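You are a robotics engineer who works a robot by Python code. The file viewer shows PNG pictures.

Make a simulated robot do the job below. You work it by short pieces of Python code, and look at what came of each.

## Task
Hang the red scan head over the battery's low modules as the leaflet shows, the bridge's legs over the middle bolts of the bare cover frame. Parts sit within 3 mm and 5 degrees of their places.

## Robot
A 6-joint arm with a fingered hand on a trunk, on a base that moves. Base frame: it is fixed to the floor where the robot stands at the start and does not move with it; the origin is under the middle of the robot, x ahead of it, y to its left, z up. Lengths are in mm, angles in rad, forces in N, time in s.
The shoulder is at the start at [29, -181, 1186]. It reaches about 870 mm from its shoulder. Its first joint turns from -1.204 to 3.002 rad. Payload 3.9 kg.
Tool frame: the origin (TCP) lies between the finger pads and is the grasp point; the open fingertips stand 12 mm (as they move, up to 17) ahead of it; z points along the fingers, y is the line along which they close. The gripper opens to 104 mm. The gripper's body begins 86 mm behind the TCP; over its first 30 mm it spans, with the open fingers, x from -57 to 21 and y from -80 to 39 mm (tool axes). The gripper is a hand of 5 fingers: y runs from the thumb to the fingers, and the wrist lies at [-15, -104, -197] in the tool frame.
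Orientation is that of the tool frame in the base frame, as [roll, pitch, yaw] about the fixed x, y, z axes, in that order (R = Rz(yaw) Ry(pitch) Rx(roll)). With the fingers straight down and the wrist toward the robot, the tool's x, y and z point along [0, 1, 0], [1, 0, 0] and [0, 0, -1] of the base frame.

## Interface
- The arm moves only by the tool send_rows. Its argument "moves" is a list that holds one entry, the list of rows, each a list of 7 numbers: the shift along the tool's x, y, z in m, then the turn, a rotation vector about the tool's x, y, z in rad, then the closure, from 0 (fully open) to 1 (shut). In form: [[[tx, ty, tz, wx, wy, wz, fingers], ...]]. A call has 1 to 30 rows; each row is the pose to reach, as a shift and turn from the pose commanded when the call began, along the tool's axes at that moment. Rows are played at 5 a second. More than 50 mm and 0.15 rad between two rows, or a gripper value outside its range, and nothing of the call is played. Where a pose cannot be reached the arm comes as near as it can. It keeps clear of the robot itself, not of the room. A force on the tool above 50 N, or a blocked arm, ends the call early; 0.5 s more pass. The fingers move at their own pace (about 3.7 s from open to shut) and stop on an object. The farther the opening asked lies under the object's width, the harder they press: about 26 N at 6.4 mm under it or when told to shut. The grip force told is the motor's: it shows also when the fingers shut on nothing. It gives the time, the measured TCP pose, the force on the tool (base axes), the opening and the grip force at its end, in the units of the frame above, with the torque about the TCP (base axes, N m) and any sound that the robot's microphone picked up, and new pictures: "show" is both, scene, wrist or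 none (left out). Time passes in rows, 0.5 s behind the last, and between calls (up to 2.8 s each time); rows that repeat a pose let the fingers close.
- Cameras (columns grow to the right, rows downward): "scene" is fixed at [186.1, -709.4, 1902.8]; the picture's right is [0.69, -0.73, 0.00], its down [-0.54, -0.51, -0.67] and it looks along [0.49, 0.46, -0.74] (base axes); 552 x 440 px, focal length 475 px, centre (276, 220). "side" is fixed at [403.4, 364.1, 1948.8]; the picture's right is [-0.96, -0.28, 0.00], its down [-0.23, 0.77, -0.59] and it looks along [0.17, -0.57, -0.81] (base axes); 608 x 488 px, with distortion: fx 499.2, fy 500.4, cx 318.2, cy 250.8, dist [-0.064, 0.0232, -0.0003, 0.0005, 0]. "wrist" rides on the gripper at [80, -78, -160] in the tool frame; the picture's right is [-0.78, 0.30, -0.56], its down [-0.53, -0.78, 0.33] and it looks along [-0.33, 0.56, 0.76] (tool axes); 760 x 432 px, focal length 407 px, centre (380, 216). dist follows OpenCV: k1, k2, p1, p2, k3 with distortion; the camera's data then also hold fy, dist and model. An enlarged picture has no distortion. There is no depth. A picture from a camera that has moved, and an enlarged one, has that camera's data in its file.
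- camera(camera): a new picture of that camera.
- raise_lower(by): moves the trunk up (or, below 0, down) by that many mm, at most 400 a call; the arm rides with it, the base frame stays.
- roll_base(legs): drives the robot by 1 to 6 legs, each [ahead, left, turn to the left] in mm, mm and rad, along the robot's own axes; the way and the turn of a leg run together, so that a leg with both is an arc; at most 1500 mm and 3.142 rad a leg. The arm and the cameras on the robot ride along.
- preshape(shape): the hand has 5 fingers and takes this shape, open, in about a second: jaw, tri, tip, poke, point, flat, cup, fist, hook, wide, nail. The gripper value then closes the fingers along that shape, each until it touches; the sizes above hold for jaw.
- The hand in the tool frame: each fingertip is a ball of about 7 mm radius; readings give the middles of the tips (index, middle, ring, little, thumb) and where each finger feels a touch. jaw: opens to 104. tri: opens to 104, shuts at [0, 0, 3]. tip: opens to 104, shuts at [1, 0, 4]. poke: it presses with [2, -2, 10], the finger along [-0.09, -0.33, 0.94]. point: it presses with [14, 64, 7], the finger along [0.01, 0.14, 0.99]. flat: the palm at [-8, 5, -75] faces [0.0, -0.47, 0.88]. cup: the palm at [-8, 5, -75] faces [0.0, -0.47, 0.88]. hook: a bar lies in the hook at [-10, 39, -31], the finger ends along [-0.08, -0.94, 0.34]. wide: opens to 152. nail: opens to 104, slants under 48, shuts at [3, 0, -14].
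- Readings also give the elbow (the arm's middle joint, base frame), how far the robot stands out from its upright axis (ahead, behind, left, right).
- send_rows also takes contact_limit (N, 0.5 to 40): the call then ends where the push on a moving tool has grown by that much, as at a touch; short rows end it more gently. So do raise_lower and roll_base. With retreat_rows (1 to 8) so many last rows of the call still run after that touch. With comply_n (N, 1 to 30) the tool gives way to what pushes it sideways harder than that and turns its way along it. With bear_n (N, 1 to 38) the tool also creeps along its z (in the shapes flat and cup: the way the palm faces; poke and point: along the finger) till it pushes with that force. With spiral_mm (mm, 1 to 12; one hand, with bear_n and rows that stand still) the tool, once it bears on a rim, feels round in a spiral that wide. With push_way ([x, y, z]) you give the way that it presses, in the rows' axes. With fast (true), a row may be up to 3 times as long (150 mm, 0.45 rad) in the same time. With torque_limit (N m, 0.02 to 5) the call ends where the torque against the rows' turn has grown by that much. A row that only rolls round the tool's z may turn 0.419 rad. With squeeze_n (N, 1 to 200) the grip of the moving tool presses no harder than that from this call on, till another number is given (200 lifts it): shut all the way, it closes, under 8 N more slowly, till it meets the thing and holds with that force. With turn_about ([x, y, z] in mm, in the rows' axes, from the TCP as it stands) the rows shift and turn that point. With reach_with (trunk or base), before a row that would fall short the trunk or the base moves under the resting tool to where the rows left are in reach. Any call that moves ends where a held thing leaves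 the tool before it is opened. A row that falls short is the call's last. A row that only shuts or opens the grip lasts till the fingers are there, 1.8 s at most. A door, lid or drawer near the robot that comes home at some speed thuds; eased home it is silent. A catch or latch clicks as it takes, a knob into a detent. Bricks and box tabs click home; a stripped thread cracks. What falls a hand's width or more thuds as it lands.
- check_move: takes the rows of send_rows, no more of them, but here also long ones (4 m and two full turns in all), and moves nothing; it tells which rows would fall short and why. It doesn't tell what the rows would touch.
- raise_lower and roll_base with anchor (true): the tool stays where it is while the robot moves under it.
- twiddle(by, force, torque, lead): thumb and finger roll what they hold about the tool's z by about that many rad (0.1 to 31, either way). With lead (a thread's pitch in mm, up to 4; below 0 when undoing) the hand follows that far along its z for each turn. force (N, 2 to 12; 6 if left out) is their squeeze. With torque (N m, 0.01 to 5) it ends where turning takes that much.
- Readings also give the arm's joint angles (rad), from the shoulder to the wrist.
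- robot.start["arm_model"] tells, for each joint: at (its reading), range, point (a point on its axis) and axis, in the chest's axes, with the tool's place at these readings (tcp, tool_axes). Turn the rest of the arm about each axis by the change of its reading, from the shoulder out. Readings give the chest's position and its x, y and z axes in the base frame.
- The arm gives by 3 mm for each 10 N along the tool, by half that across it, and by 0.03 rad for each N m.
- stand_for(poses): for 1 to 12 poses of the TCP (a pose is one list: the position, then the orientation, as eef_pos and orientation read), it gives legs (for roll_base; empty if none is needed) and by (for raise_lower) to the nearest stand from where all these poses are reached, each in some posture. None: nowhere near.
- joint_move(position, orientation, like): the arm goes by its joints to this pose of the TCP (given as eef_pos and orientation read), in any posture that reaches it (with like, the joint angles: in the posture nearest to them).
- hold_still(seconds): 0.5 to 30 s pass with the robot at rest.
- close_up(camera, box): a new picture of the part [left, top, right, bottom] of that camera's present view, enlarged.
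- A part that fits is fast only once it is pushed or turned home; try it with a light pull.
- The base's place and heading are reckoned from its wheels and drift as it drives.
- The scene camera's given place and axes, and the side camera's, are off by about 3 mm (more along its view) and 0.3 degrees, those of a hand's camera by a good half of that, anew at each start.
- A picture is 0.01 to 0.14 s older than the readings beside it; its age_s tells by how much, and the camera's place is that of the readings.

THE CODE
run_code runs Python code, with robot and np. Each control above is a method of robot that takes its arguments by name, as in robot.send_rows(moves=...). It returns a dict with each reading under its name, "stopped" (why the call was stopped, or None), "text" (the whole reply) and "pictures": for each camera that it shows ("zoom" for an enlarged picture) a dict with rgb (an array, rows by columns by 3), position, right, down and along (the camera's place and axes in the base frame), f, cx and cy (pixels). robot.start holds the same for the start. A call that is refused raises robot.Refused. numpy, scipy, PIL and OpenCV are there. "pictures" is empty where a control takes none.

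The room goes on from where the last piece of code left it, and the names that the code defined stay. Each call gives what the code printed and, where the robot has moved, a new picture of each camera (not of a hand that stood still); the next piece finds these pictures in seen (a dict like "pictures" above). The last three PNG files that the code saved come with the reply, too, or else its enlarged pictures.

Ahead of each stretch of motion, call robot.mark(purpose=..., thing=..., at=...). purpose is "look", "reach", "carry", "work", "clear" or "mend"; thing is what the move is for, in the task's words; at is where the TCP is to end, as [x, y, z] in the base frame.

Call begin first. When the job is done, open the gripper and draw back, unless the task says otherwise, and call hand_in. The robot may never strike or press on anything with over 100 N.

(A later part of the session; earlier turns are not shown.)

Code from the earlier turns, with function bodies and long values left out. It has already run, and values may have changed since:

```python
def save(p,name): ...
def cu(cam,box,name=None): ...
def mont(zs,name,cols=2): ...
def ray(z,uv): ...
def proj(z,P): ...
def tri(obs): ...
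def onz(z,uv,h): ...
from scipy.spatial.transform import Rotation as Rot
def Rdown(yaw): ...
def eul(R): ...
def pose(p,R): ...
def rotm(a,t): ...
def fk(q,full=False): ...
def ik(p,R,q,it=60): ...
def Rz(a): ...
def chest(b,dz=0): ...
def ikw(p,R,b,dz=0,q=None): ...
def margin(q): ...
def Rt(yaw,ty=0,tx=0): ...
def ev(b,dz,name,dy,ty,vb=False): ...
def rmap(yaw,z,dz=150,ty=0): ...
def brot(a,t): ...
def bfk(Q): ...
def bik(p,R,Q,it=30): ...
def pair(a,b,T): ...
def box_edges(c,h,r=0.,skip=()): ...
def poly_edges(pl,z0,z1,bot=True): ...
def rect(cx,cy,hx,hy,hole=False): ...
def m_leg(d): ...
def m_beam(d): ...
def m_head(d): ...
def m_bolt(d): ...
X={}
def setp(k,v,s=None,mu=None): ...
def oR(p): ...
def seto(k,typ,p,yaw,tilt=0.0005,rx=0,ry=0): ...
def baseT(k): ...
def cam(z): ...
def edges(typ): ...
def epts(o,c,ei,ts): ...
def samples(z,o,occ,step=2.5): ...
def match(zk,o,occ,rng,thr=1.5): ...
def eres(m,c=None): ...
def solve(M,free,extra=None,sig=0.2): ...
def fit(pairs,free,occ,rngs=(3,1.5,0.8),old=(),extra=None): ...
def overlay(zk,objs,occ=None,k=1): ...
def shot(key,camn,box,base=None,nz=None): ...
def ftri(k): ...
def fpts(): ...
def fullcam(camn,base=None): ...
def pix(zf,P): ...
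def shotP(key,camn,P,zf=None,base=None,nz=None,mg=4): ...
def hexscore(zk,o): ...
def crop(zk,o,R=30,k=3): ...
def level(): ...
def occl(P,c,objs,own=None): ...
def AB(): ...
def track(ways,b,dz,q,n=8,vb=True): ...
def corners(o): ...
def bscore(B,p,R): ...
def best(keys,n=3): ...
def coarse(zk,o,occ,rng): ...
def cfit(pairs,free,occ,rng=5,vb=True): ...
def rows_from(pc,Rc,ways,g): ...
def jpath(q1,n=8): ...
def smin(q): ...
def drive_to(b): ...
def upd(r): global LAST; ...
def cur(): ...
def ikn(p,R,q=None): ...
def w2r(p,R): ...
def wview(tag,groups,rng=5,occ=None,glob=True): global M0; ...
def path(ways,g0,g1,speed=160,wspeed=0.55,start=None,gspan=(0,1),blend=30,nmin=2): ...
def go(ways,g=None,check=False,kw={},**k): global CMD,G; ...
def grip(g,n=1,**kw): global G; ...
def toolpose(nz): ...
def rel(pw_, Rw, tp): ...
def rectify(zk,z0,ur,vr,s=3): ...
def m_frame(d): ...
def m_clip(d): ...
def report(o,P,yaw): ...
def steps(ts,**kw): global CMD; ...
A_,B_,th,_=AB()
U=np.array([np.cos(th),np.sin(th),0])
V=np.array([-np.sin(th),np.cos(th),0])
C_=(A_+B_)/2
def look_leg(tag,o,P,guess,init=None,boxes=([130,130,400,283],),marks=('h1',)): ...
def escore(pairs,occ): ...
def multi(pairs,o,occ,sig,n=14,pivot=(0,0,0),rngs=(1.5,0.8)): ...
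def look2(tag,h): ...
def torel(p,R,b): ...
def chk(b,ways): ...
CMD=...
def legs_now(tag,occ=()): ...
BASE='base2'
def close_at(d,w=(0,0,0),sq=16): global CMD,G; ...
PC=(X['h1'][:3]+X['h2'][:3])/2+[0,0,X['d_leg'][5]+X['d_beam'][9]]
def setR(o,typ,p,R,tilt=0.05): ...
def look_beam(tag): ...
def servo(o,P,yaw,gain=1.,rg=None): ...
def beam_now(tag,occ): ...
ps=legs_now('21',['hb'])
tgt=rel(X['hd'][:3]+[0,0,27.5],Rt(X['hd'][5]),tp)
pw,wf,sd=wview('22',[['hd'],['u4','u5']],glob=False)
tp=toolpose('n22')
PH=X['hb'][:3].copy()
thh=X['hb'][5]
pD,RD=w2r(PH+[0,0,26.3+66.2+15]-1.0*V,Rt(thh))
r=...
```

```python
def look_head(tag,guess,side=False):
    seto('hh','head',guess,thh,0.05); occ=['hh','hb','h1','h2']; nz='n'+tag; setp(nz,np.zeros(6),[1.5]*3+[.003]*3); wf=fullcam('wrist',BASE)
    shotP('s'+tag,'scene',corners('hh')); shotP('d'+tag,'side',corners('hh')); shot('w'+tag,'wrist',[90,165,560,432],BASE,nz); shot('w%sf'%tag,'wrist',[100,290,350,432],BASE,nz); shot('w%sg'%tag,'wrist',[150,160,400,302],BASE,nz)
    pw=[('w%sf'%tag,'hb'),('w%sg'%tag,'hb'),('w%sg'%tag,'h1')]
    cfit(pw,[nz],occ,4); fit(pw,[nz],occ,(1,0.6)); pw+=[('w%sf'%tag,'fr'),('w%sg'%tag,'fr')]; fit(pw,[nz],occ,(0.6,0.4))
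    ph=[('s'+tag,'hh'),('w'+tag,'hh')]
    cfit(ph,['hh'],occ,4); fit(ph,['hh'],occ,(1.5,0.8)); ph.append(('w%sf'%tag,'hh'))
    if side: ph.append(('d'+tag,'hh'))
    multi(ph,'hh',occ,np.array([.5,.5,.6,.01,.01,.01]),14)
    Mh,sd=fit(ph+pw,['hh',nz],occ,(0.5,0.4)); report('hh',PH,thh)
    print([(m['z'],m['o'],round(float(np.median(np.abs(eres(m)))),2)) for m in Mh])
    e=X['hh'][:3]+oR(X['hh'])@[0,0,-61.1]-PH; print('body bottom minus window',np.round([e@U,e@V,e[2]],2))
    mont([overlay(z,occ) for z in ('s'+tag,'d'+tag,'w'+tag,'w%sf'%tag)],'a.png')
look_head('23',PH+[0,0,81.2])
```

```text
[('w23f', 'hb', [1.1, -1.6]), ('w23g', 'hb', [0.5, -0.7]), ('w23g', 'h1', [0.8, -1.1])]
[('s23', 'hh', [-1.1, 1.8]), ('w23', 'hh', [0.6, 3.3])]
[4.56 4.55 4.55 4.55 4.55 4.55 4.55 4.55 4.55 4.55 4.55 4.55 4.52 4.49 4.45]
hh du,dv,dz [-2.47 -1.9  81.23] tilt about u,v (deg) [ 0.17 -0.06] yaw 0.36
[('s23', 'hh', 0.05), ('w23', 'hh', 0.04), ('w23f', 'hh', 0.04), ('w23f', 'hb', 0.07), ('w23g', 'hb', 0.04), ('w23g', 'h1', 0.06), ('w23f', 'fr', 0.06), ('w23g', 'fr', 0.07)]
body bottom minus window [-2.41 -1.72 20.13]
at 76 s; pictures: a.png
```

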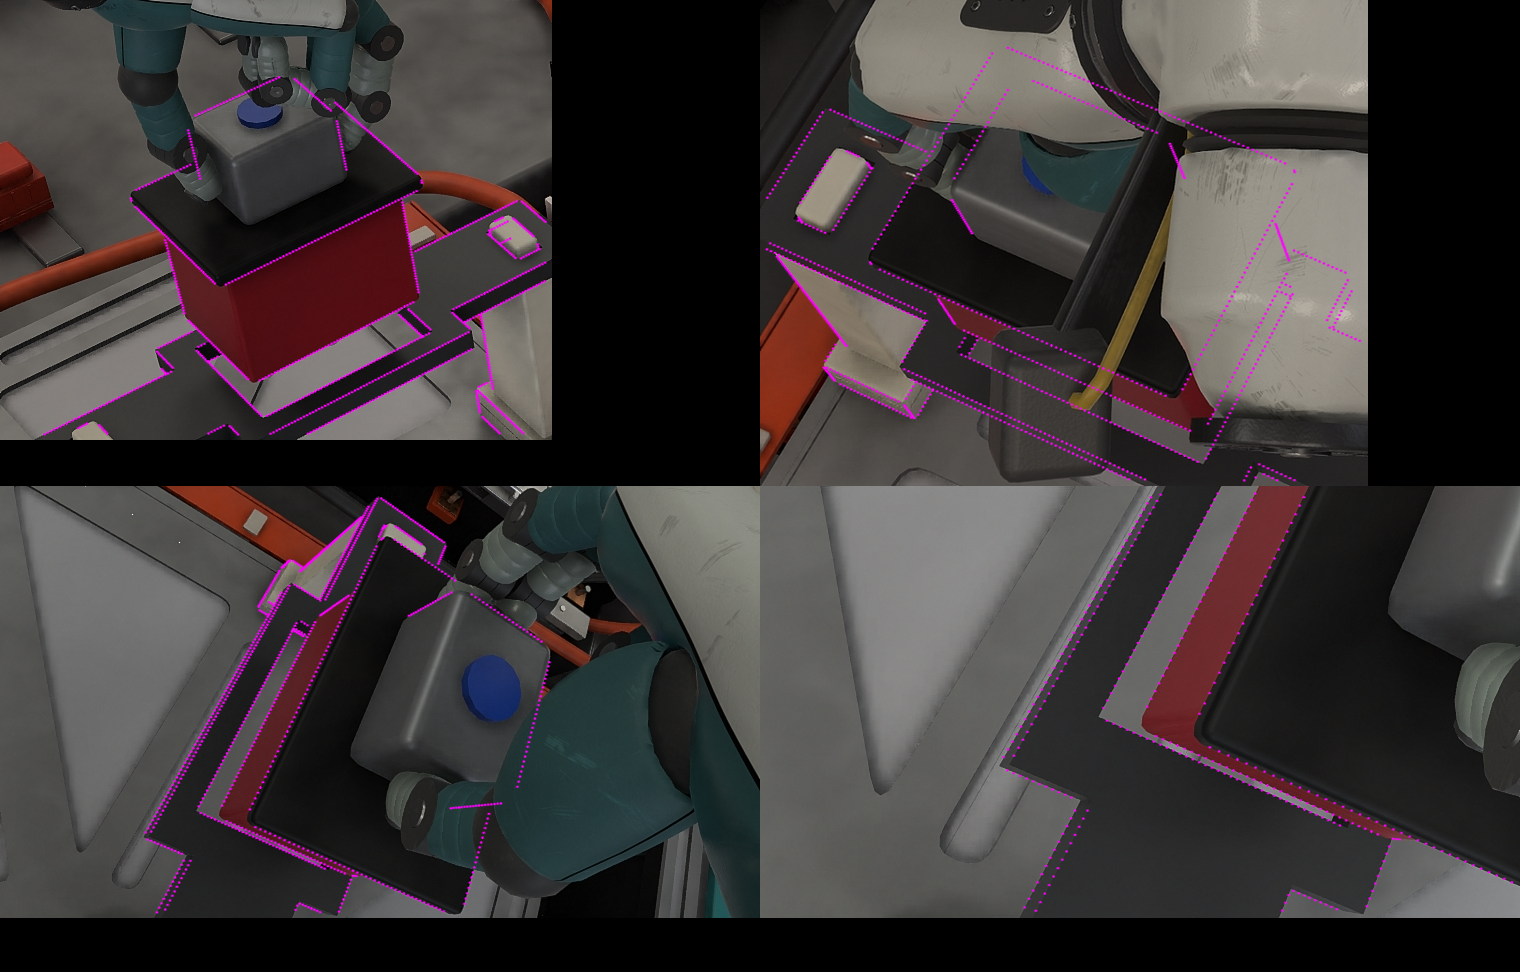

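```python
r=steps([servo('hh',PH+[0,0,61.1+h],thh,g,0.7*g) for h,g in ((17,.45),(13,.85),(9,.95),(6,.95),(3.5,.95))],contact_limit=3); print(r['text'])
look_head('24',PH+[0,0,64.6])
```

```text
time_s: 77.7
eef_pos: [675.5, 130.5, 1164.0]
orientation: [3.139, 0.001, 1.453]
force: [-0.7, 0.2, -4.9]
moment: [-0.02, 0.0, -0.02]
grip_width: 40.8
finger_force: 22.5
shape: tri
fingertips: [[7.9, 29.1, 3.8], [-8.2, 28.5, 3.9], [-25.3, -5.7, -65.3], [-37.0, -5.6, -70.7], [0.9, -29.9, 3.1]]
touch: [[8.0, 25.2, 3.3], [-8.0, 24.8, 4.0], -, -, [0.0, -24.8, 2.4]]
joint angles: [1.012, -0.286, 0.0, 1.164, -0.511, -1.609, 0.442]
elbow: [313.2, 73.2, 1197.7]
joints allow a turn about the tool's z of: [0.873, -1.745]
trunk travel left (down, up): [-442.0, 15.0]
robot x, y, heading: [5.4, 74.2, 0.295]
stands out: [717.0, 299.0, 285.0, 284.0]
chest position: [-19.4, 59.9, 1338.0]
chest axes: [[0.9563, 0.2925, -0.0035], [-0.2925, 0.9563, 0.0015], [0.0038, -0.0004, 1.0]]
[('w24f', 'hb', [-1.3, 0.8]), ('w24g', 'hb', [-1.0, 0.5]), ('w24g', 'h1', [-1.2, 1.0])]
[('s24', 'hh', [-0.2, 0.2]), ('w24', 'hh', [-0.4, 0.6])]
[4.49 4.49 4.49 4.49 4.49 4.49 4.49 4.49 4.49 4.49 4.49 4.48 4.47 4.44 4.37]
hh du,dv,dz [-0.44 -0.04 64.49] tilt about u,v (deg) [ 0.25 -0.03] yaw 0.36
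[('s24', 'hh', 0.07), ('w24', 'hh', 0.04), ('w24f', 'hh', 0.02), ('w24f', 'hb', 0.07), ('w24g', 'hb', 0.04), ('w24g', 'h1', 0.07), ('w24f', 'fr', 0.06), ('w24g', 'fr', 0.07)]
body bottom minus window [-0.4   0.23  3.39]
at 78 s; pictures: scene, wrist, side, a.png
```

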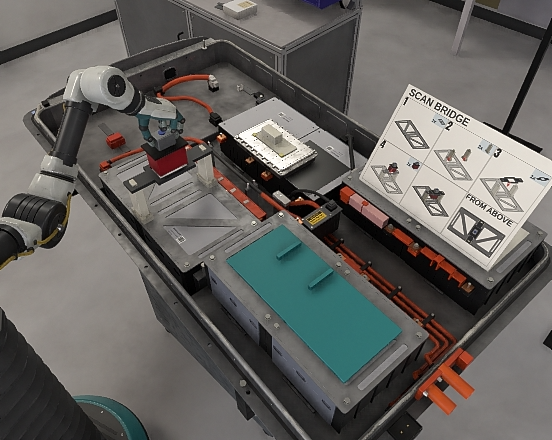

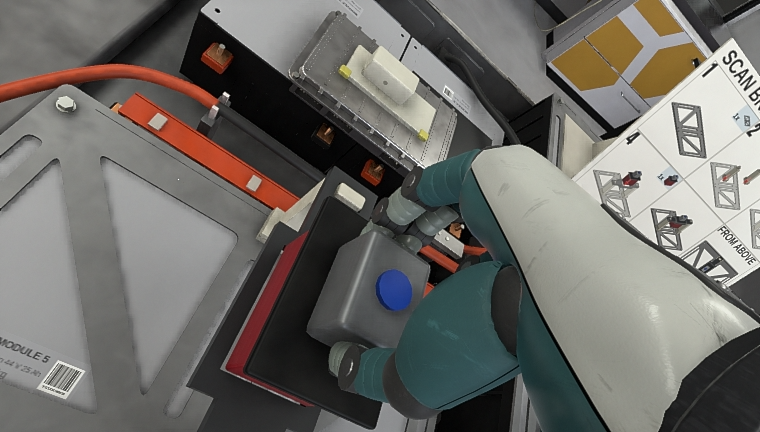

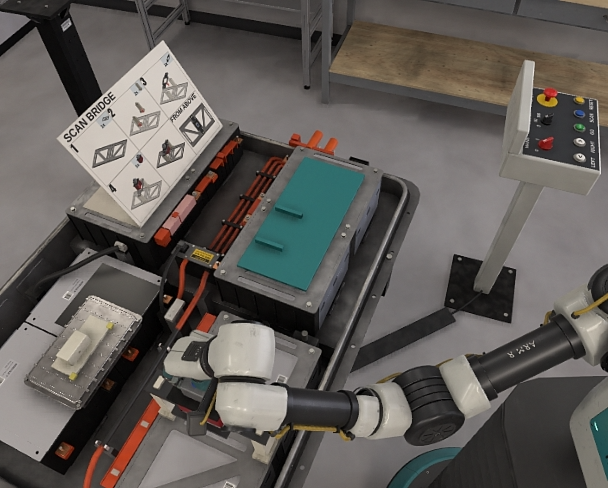

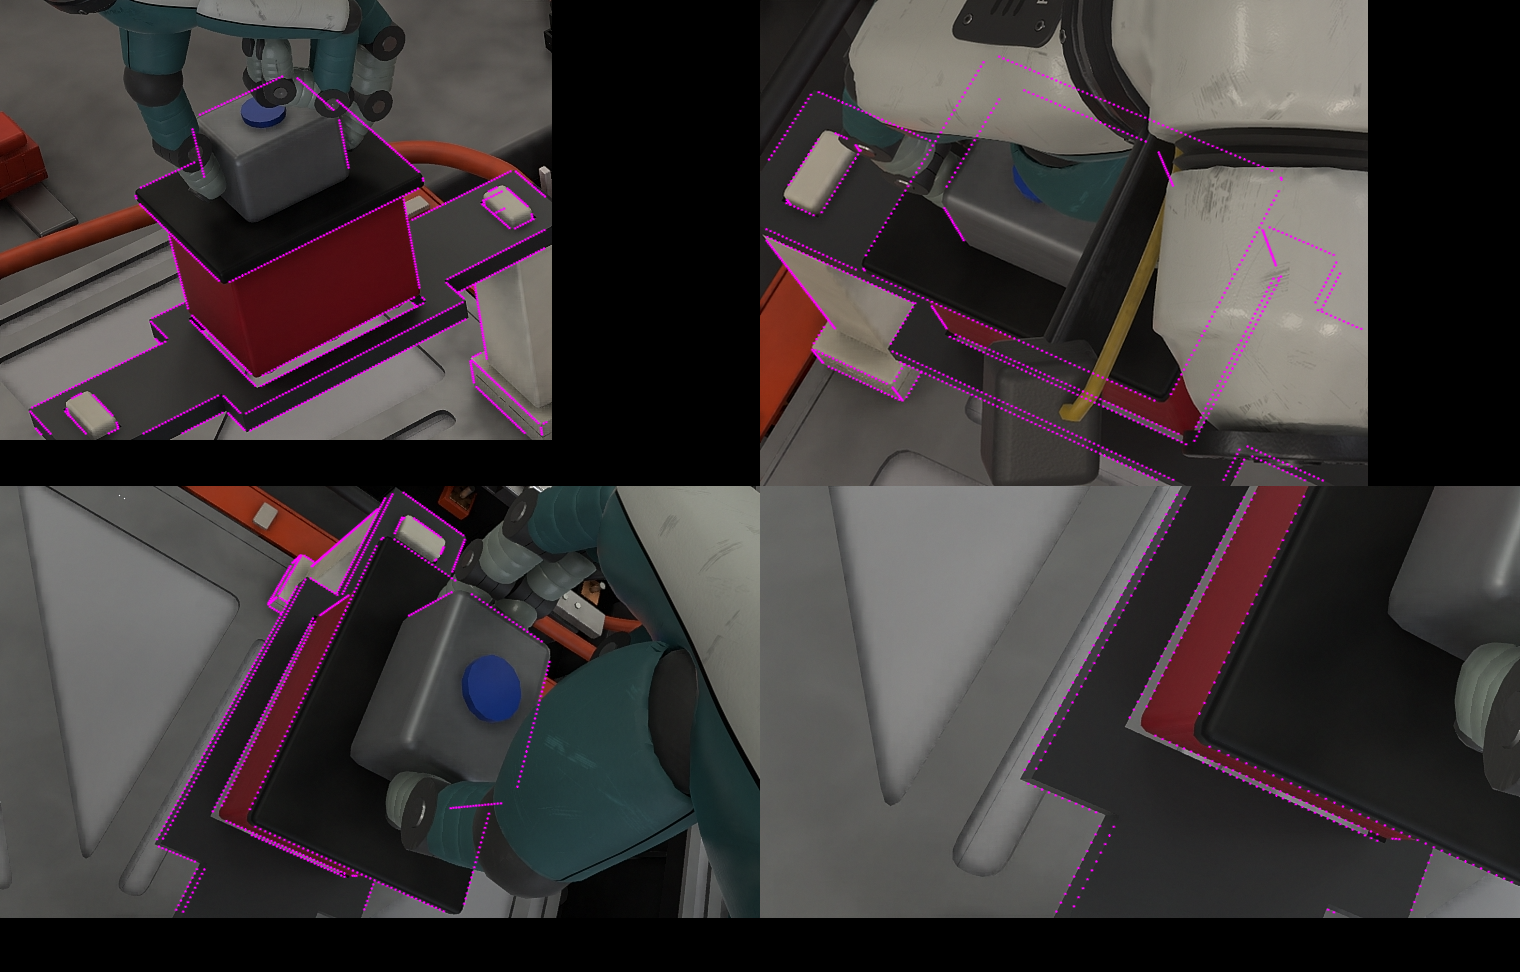

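```python
r=steps([servo('hh',PH+[0,0,h],thh,0.8,0.3) for h in (62.3,60,57.5,54.5,50.5,46,41.5,37,33,30)],contact_limit=3); print(r['text'])
look_head('25',PH+[0,0,64.5-(1164.0-r['eef_pos'][2])])
```

```text
time_s: 80.1
eef_pos: [675.9, 132.6, 1128.5]
orientation: [3.141, 0.003, 1.442]
force: [0.4, 0.0, -4.5]
moment: [-0.02, -0.02, 0.03]
grip_width: 40.8
finger_force: 21.5
shape: tri
fingertips: [[7.9, 29.1, 3.8], [-8.2, 28.5, 3.9], [-25.3, -5.7, -65.3], [-37.0, -5.6, -70.7], [0.9, -29.9, 3.1]]
touch: [[7.9, 24.2, 4.2], [-9.3, 25.5, 3.3], -, -, [0.5, -25.1, 2.5]]
joint angles: [0.951, -0.286, 0.0, 1.155, -0.522, -1.548, 0.468]
elbow: [304.0, 69.1, 1179.4]
joints allow a turn about the tool's z of: [0.873, -1.745]
trunk travel left (down, up): [-442.0, 15.0]
robot x, y, heading: [5.4, 74.2, 0.295]
stands out: [717.0, 299.0, 285.0, 284.0]
chest position: [-19.5, 59.9, 1338.0]
chest axes: [[0.9563, 0.2925, -0.0035], [-0.2925, 0.9563, 0.0014], [0.0037, -0.0003, 1.0]]
[('w25f', 'hb', [-1.0, -0.7]), ('w25g', 'hb', [-1.0, -0.4]), ('w25g', 'h1', [-1.3, -0.4])]
[('s25', 'hh', [-0.1, -1.0]), ('w25', 'hh', [0.6, -0.7])]
[3.   2.99 2.96 2.94 2.94 2.93 2.91 2.87 2.87 2.86 2.84 2.82 2.8  2.76 2.73]
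hh du,dv,dz [ 0.18  0.27 30.04] tilt about u,v (deg) [0.3  0.06] yaw -0.1
[('s25', 'hh', 0.06), ('w25', 'hh', 0.05), ('w25f', 'hh', 0.04), ('w25f', 'hb', 0.05), ('w25g', 'hb', 0.03), ('w25g', 'h1', 0.07), ('w25f', 'fr', 0.04), ('w25g', 'fr', 0.06)]
body bottom minus window [  0.11   0.59 -31.06]
at 80 s; pictures: scene, wrist, side, a.png
```

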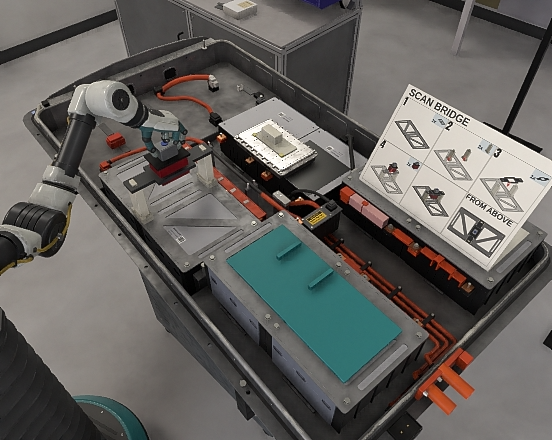

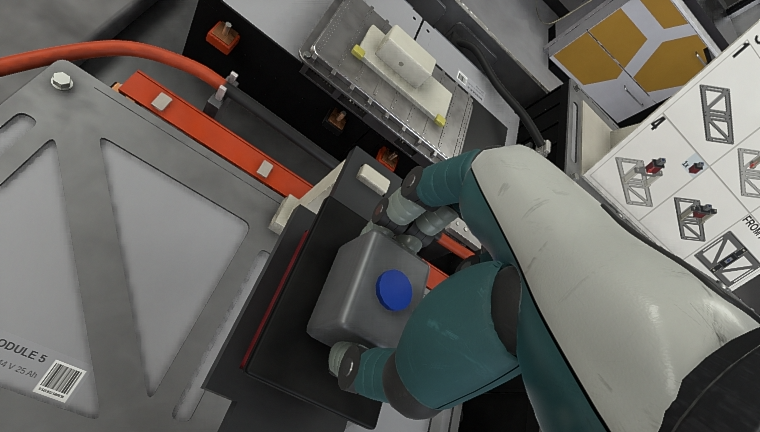

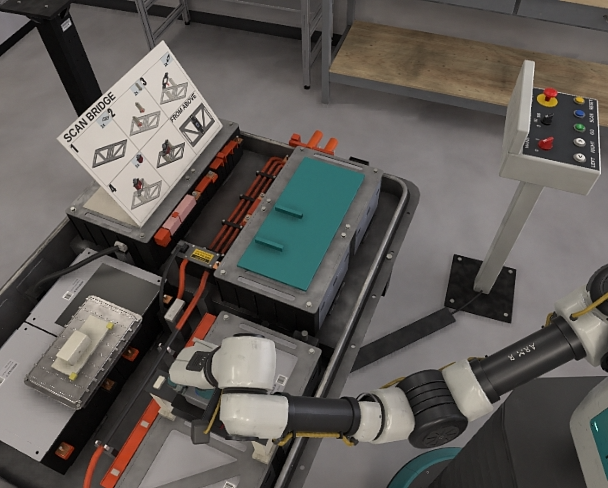

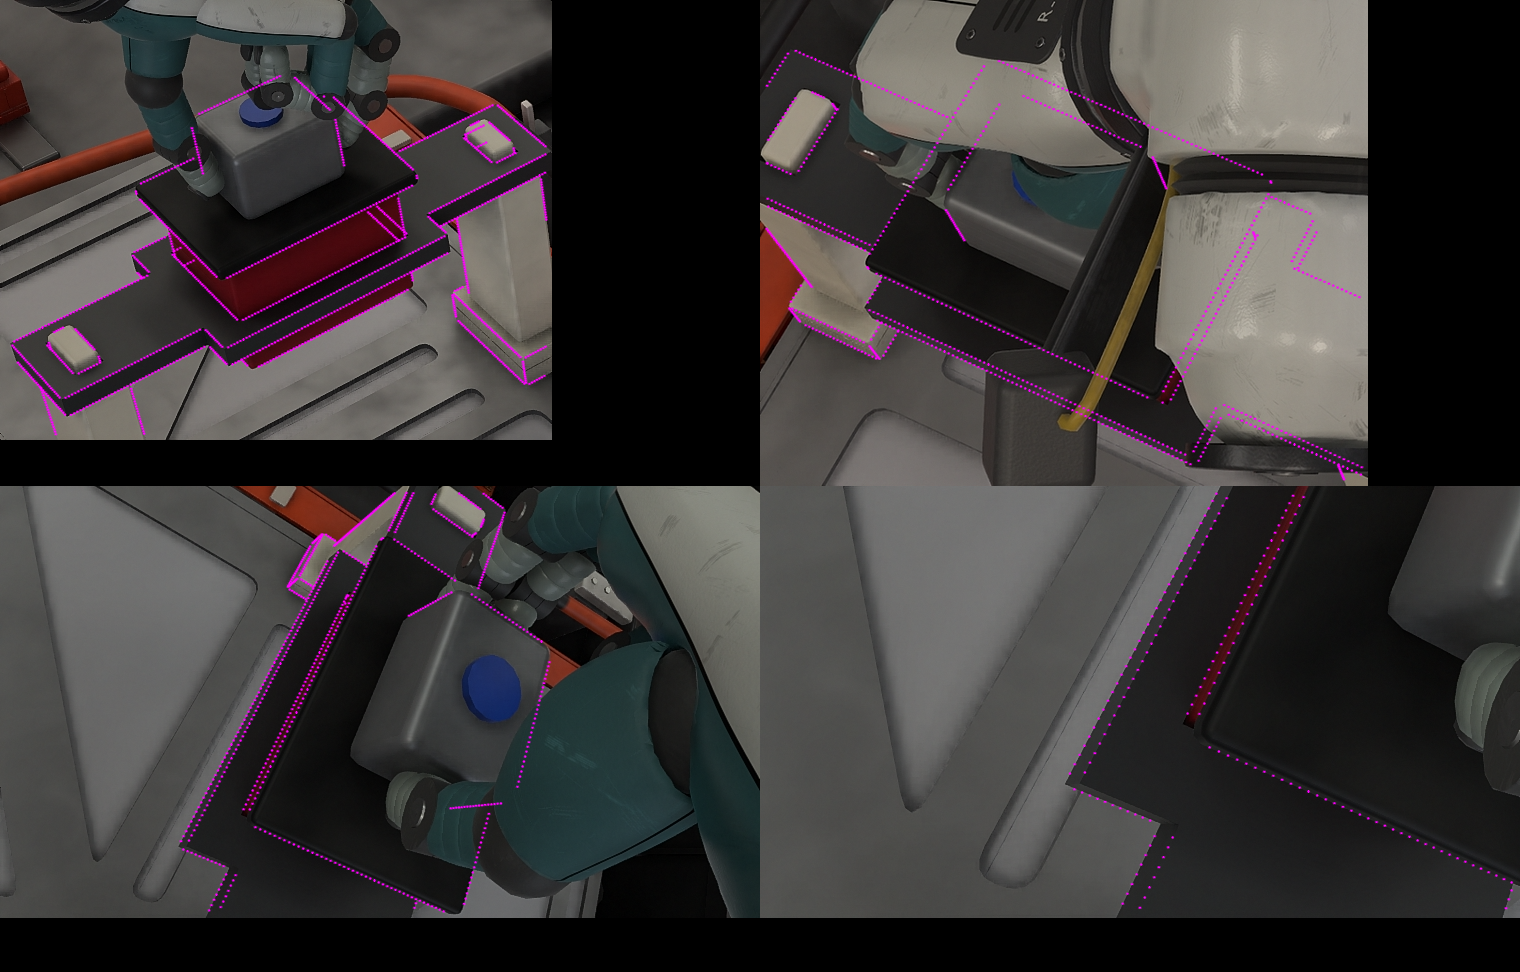

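```python
r=steps([servo('hh',PH+[0,0,h],thh,0.7,0.0) for h in (26.5,22,17.5,13,9,5.5,3,1,-0.4,-1.4)],contact_limit=7); print(r['text'])
look_head('26',PH+[0,0,max(0,30-(1128.5-r['eef_pos'][2]))])
```

```text
time_s: 82.4
eef_pos: [674.7, 132.1, 1099.9]
orientation: [3.141, 0.005, 1.442]
force: [-0.7, -0.3, -3.3]
moment: [0.0, 0.04, -0.01]
grip_width: 40.7
finger_force: 21.8
shape: tri
fingertips: [[7.9, 29.1, 3.8], [-8.2, 28.5, 3.9], [-24.4, -2.9, -64.7], [-37.0, -5.6, -70.7], [1.3, -29.6, 3.0]]
touch: [[7.8, 25.2, 3.5], [-9.5, 23.9, 4.1], -, -, [0.7, -26.2, 3.2]]
joint angles: [0.899, -0.284, 0.0, 1.148, -0.527, -1.491, 0.483]
elbow: [296.1, 67.3, 1162.5]
joints allow a turn about the tool's z of: [0.873, -1.745]
trunk travel left (down, up): [-442.0, 15.0]
robot x, y, heading: [5.4, 74.2, 0.295]
stands out: [717.0, 299.0, 285.0, 284.0]
chest position: [-19.8, 59.8, 1338.1]
chest axes: [[0.9563, 0.2924, -0.0032], [-0.2924, 0.9563, 0.0014], [0.0035, -0.0005, 1.0]]
[('w26f', 'hb', [-0.7, -0.1]), ('w26g', 'hb', [-0.4, 0.2]), ('w26g', 'h1', [-0.4, 0.2])]
[('s26', 'hh', [-0.5, 1.2]), ('w26', 'hh', [-0.1, 0.3])]
[2.97 2.97 2.97 2.96 2.95 2.95 2.95 2.9  2.88 2.82 2.8  2.8  2.8  2.75 1.81]
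hh du,dv,dz [ 0.46 -0.41  0.35] tilt about u,v (deg) [0.54 1.52] yaw -0.9
[('s26', 'hh', 0.36), ('w26', 'hh', 0.06), ('w26f', 'hh', 0.04), ('w26f', 'hb', 0.08), ('w26g', 'hb', 0.1), ('w26g', 'h1', 0.12), ('w26f', 'fr', 0.13), ('w26g', 'fr', 0.09)]
body bottom minus window [ -1.16   0.17 -60.73]
at 82 s; pictures: scene, wrist, side, a.png
```

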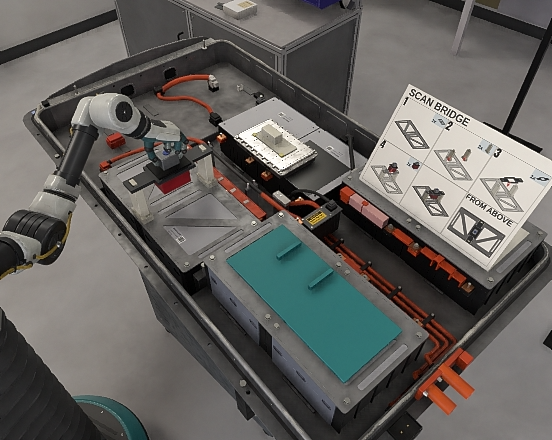

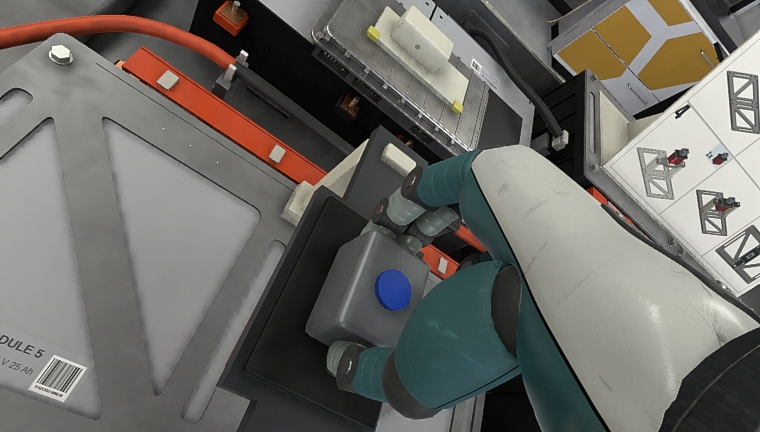

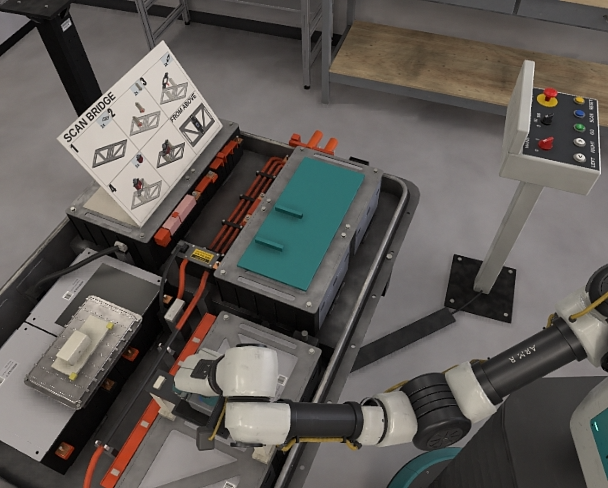

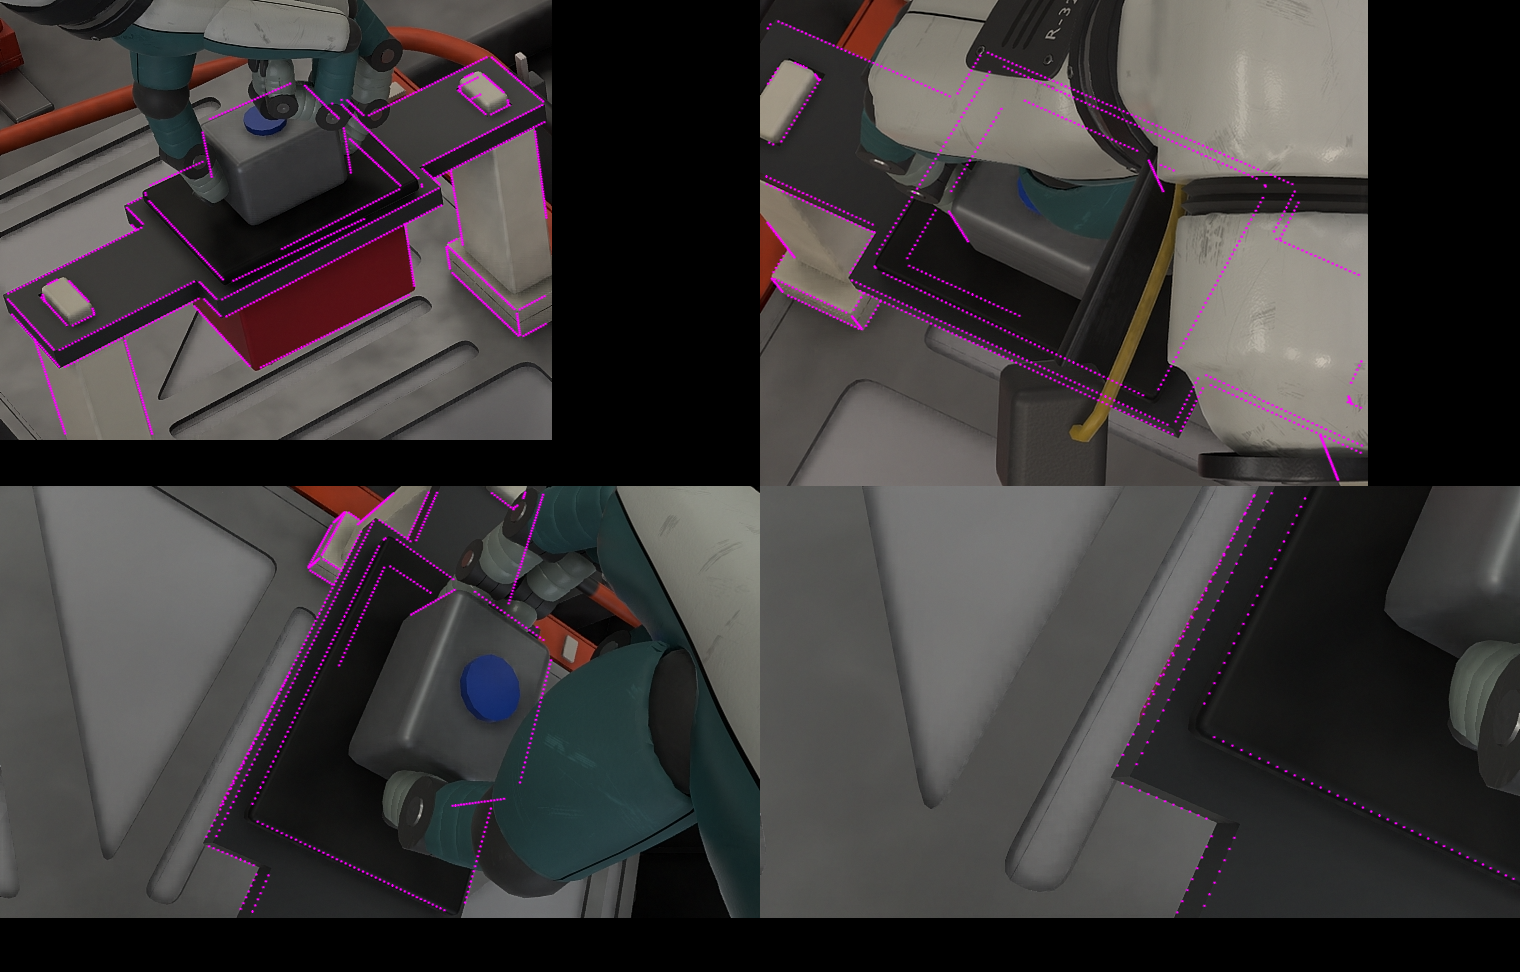

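```python
r=steps([(CMD[0]-[0,0,h],CMD[1]) for h in (0.7,1.3)],contact_limit=6); print(r['text'])
mont([cu('scene',[120,130,220,210])],'a.png',1)
```

```text
time_s: 83.3
eef_pos: [674.9, 131.9, 1099.6]
orientation: [3.141, 0.003, 1.442]
force: [0.4, 0.0, 2.0]
moment: [-0.04, 0.03, -0.04]
grip_width: 40.7
finger_force: 22.3
shape: tri
fingertips: [[7.9, 29.1, 3.8], [-8.2, 28.5, 3.9], [-24.4, -2.9, -64.7], [-37.0, -5.6, -70.7], [1.3, -29.6, 3.0]]
touch: [[8.4, 25.3, 4.5], [-9.3, 23.9, 3.9], -, -, [1.5, -25.9, 2.5]]
joint angles: [0.899, -0.283, 0.0, 1.145, -0.525, -1.487, 0.485]
elbow: [296.5, 68.2, 1168.1]
joints allow a turn about the tool's z of: [0.873, -1.745]
trunk travel left (down, up): [-442.0, 15.0]
robot x, y, heading: [5.4, 74.2, 0.295]
stands out: [717.0, 299.0, 285.0, 284.0]
chest position: [-20.1, 60.9, 1338.5]
chest axes: [[0.9563, 0.2925, -0.0026], [-0.2925, 0.9563, 0.0012], [0.0029, -0.0004, 1.0]]
at 83 s; pictures: scene, wrist, side, a.png
```

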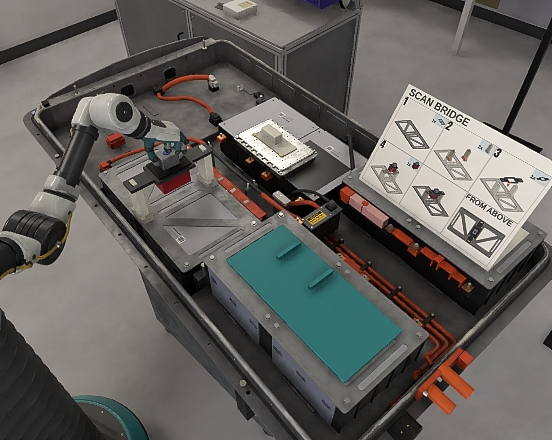

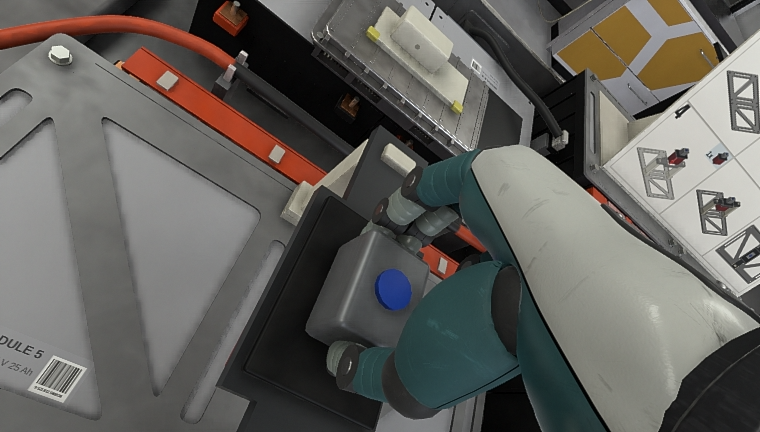

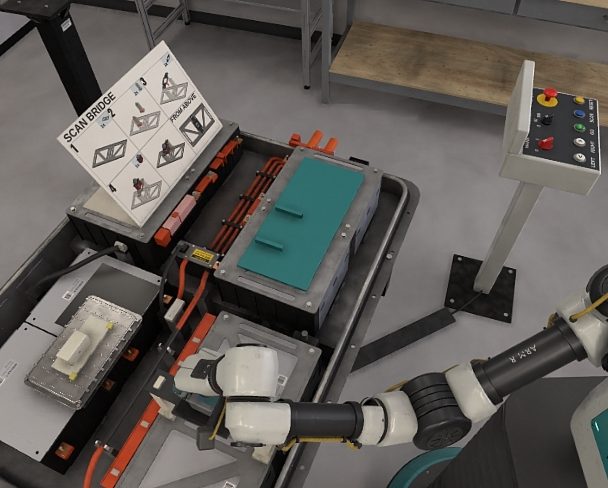

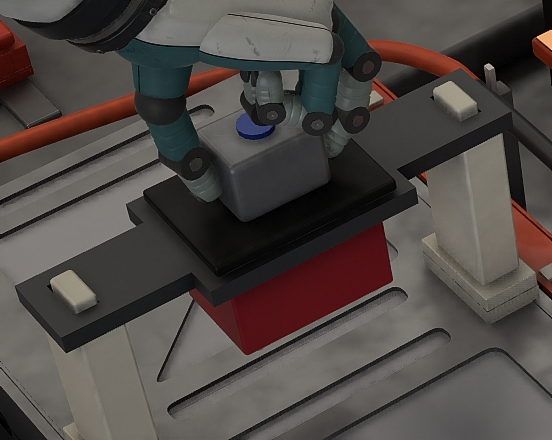

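```python
robot.mark(purpose='clear',thing="red scan head",at=[630,-340,1165])
r=grip(0.3); print(r['grip_width'],r.get('touch'))
if r['grip_width']>62:
    r=go([(CMD[0]+[0,0,85],CMD[1]),(np.array([630,-340,1165.]),Rt(0.1))],g=0.0,gspan=(0.0,0.5),speed=170,blend=35); print(r and r['text'])
```

```text
75.1 None
time_s: 90.5
eef_pos: [629.5, -339.9, 1165.5]
orientation: [-3.14, -0.002, 1.674]
force: [0.3, 0.6, -0.2]
moment: [-0.02, -0.01, -0.01]
grip_width: 98.9
finger_force: 0.0
shape: tri
fingertips: [[7.3, 56.2, 2.9], [-9.2, 59.6, 4.1], [-25.1, -6.2, -55.9], [-36.8, -8.2, -62.4], [-0.6, -60.1, 0.2]]
joint angles: [0.457, 1.152, 0.0, 1.602, 1.026, -1.407, 0.202]
elbow: [238.6, -365.3, 1233.9]
joints allow a turn about the tool's z of: [1.745, -1.047]
trunk travel left (down, up): [-442.0, 15.0]
robot x, y, heading: [5.4, 74.2, 0.295]
stands out: [552.0, 299.0, 285.0, 640.0]
chest position: [-20.1, 56.6, 1338.7]
chest axes: [[0.9563, 0.2924, -0.0017], [-0.2924, 0.9563, 0.0043], [0.0029, -0.0037, 1.0]]
at 91 s; pictures: scene, wrist, side
```

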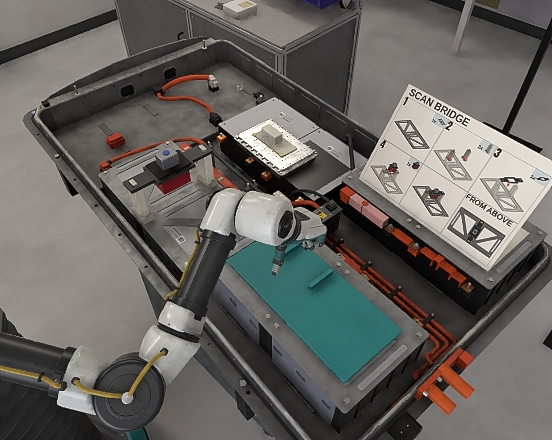

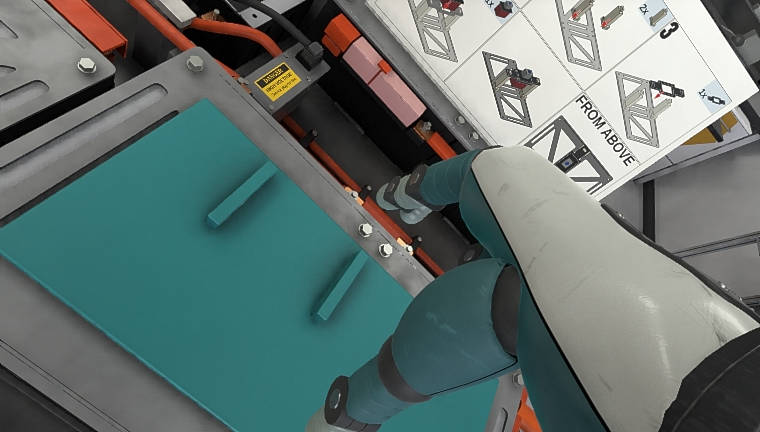

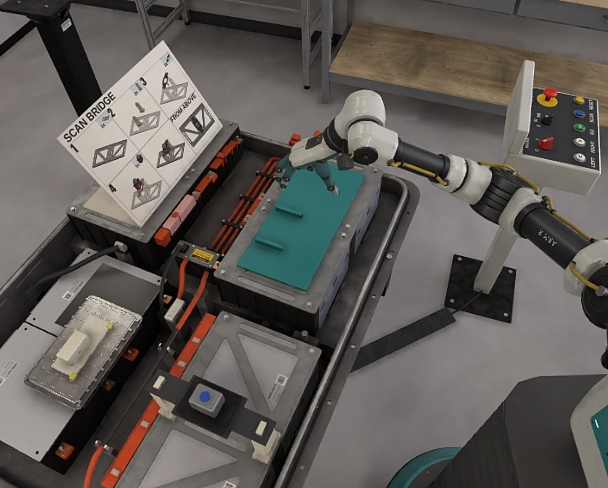

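```python
seto('hh','head',PH,thh,0.05); occ=['hh','hb','h1','h2']
pp=beam_now('27',occ); ps=legs_now('27',['hb','hh'])
shotP('s27','scene',corners('hh')); shotP('d27','side',corners('hh')); ph=[('s27','hh'),('d27','hh')]
fit(ph,['hh'],occ,(1,0.6)); multi(ph,'hh',occ,np.array([.4,.4,.4,.004,.004,.006]),12,rngs=(1,0.5)); report('hh',np.r_[C_[:2],PC[2]],th)
mont([overlay(z,['hh'],occ) for z,_ in ph],'a.png')
mont([cu('scene',[105,130,230,230]),cu('side',[135,355,295,483])],'b.png')
```

```text
[('s27A', 'hb', [-0.8, 0.1]), ('s27B', 'hb', [-0.8, 0.5]), ('d27A', 'hb', [0.4, 0.4]), ('d27B', 'hb', [0.7, 0.1])]
hb du,dv,dz [-0.23  0.07  0.02] tilt about u,v (deg) [-0.02  0.  ] yaw -0.21
[4.85 4.85 4.85 4.85 4.72 4.59 4.32]
h1 du,dv,dz [ 0.46  0.4  -0.28] tilt about u,v (deg) [-0.02 -0.03] yaw -0.3
[3.68 3.68 3.68 3.68 3.66 3.01 2.98]
h2 du,dv,dz [ 0.27 -0.18 -0.14] tilt about u,v (deg) [-0.04  0.01] yaw 0.32
spacing 209.91136870178818 slots 209.70478297885853
[3.83 3.83 3.83 3.83 3.83 3.83 3.83 3.81 3.79 3.79 3.79 3.78 3.78]
hh du,dv,dz [-0.74 -0.16  0.21] tilt about u,v (deg) [-0.08 -0.07] yaw -0.66
at 91 s; pictures: a.png, b.png
```

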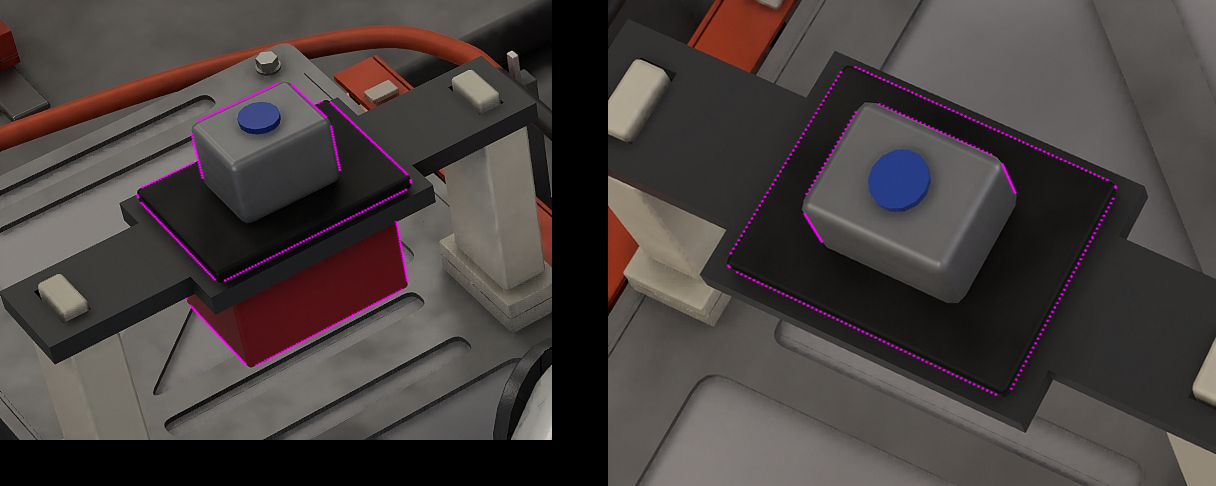

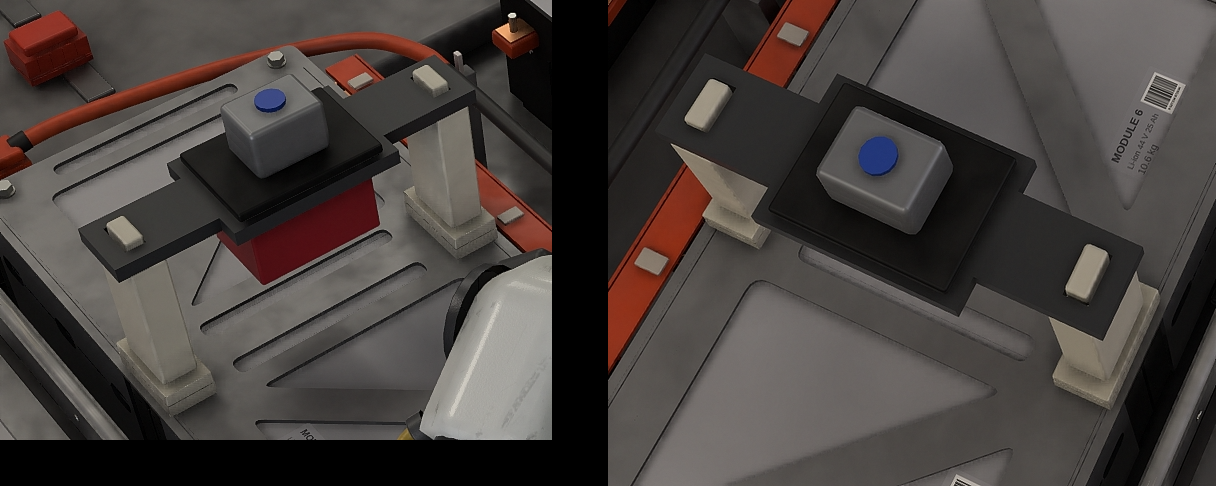

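Request:
hand_in()

```text
Handed in.
```

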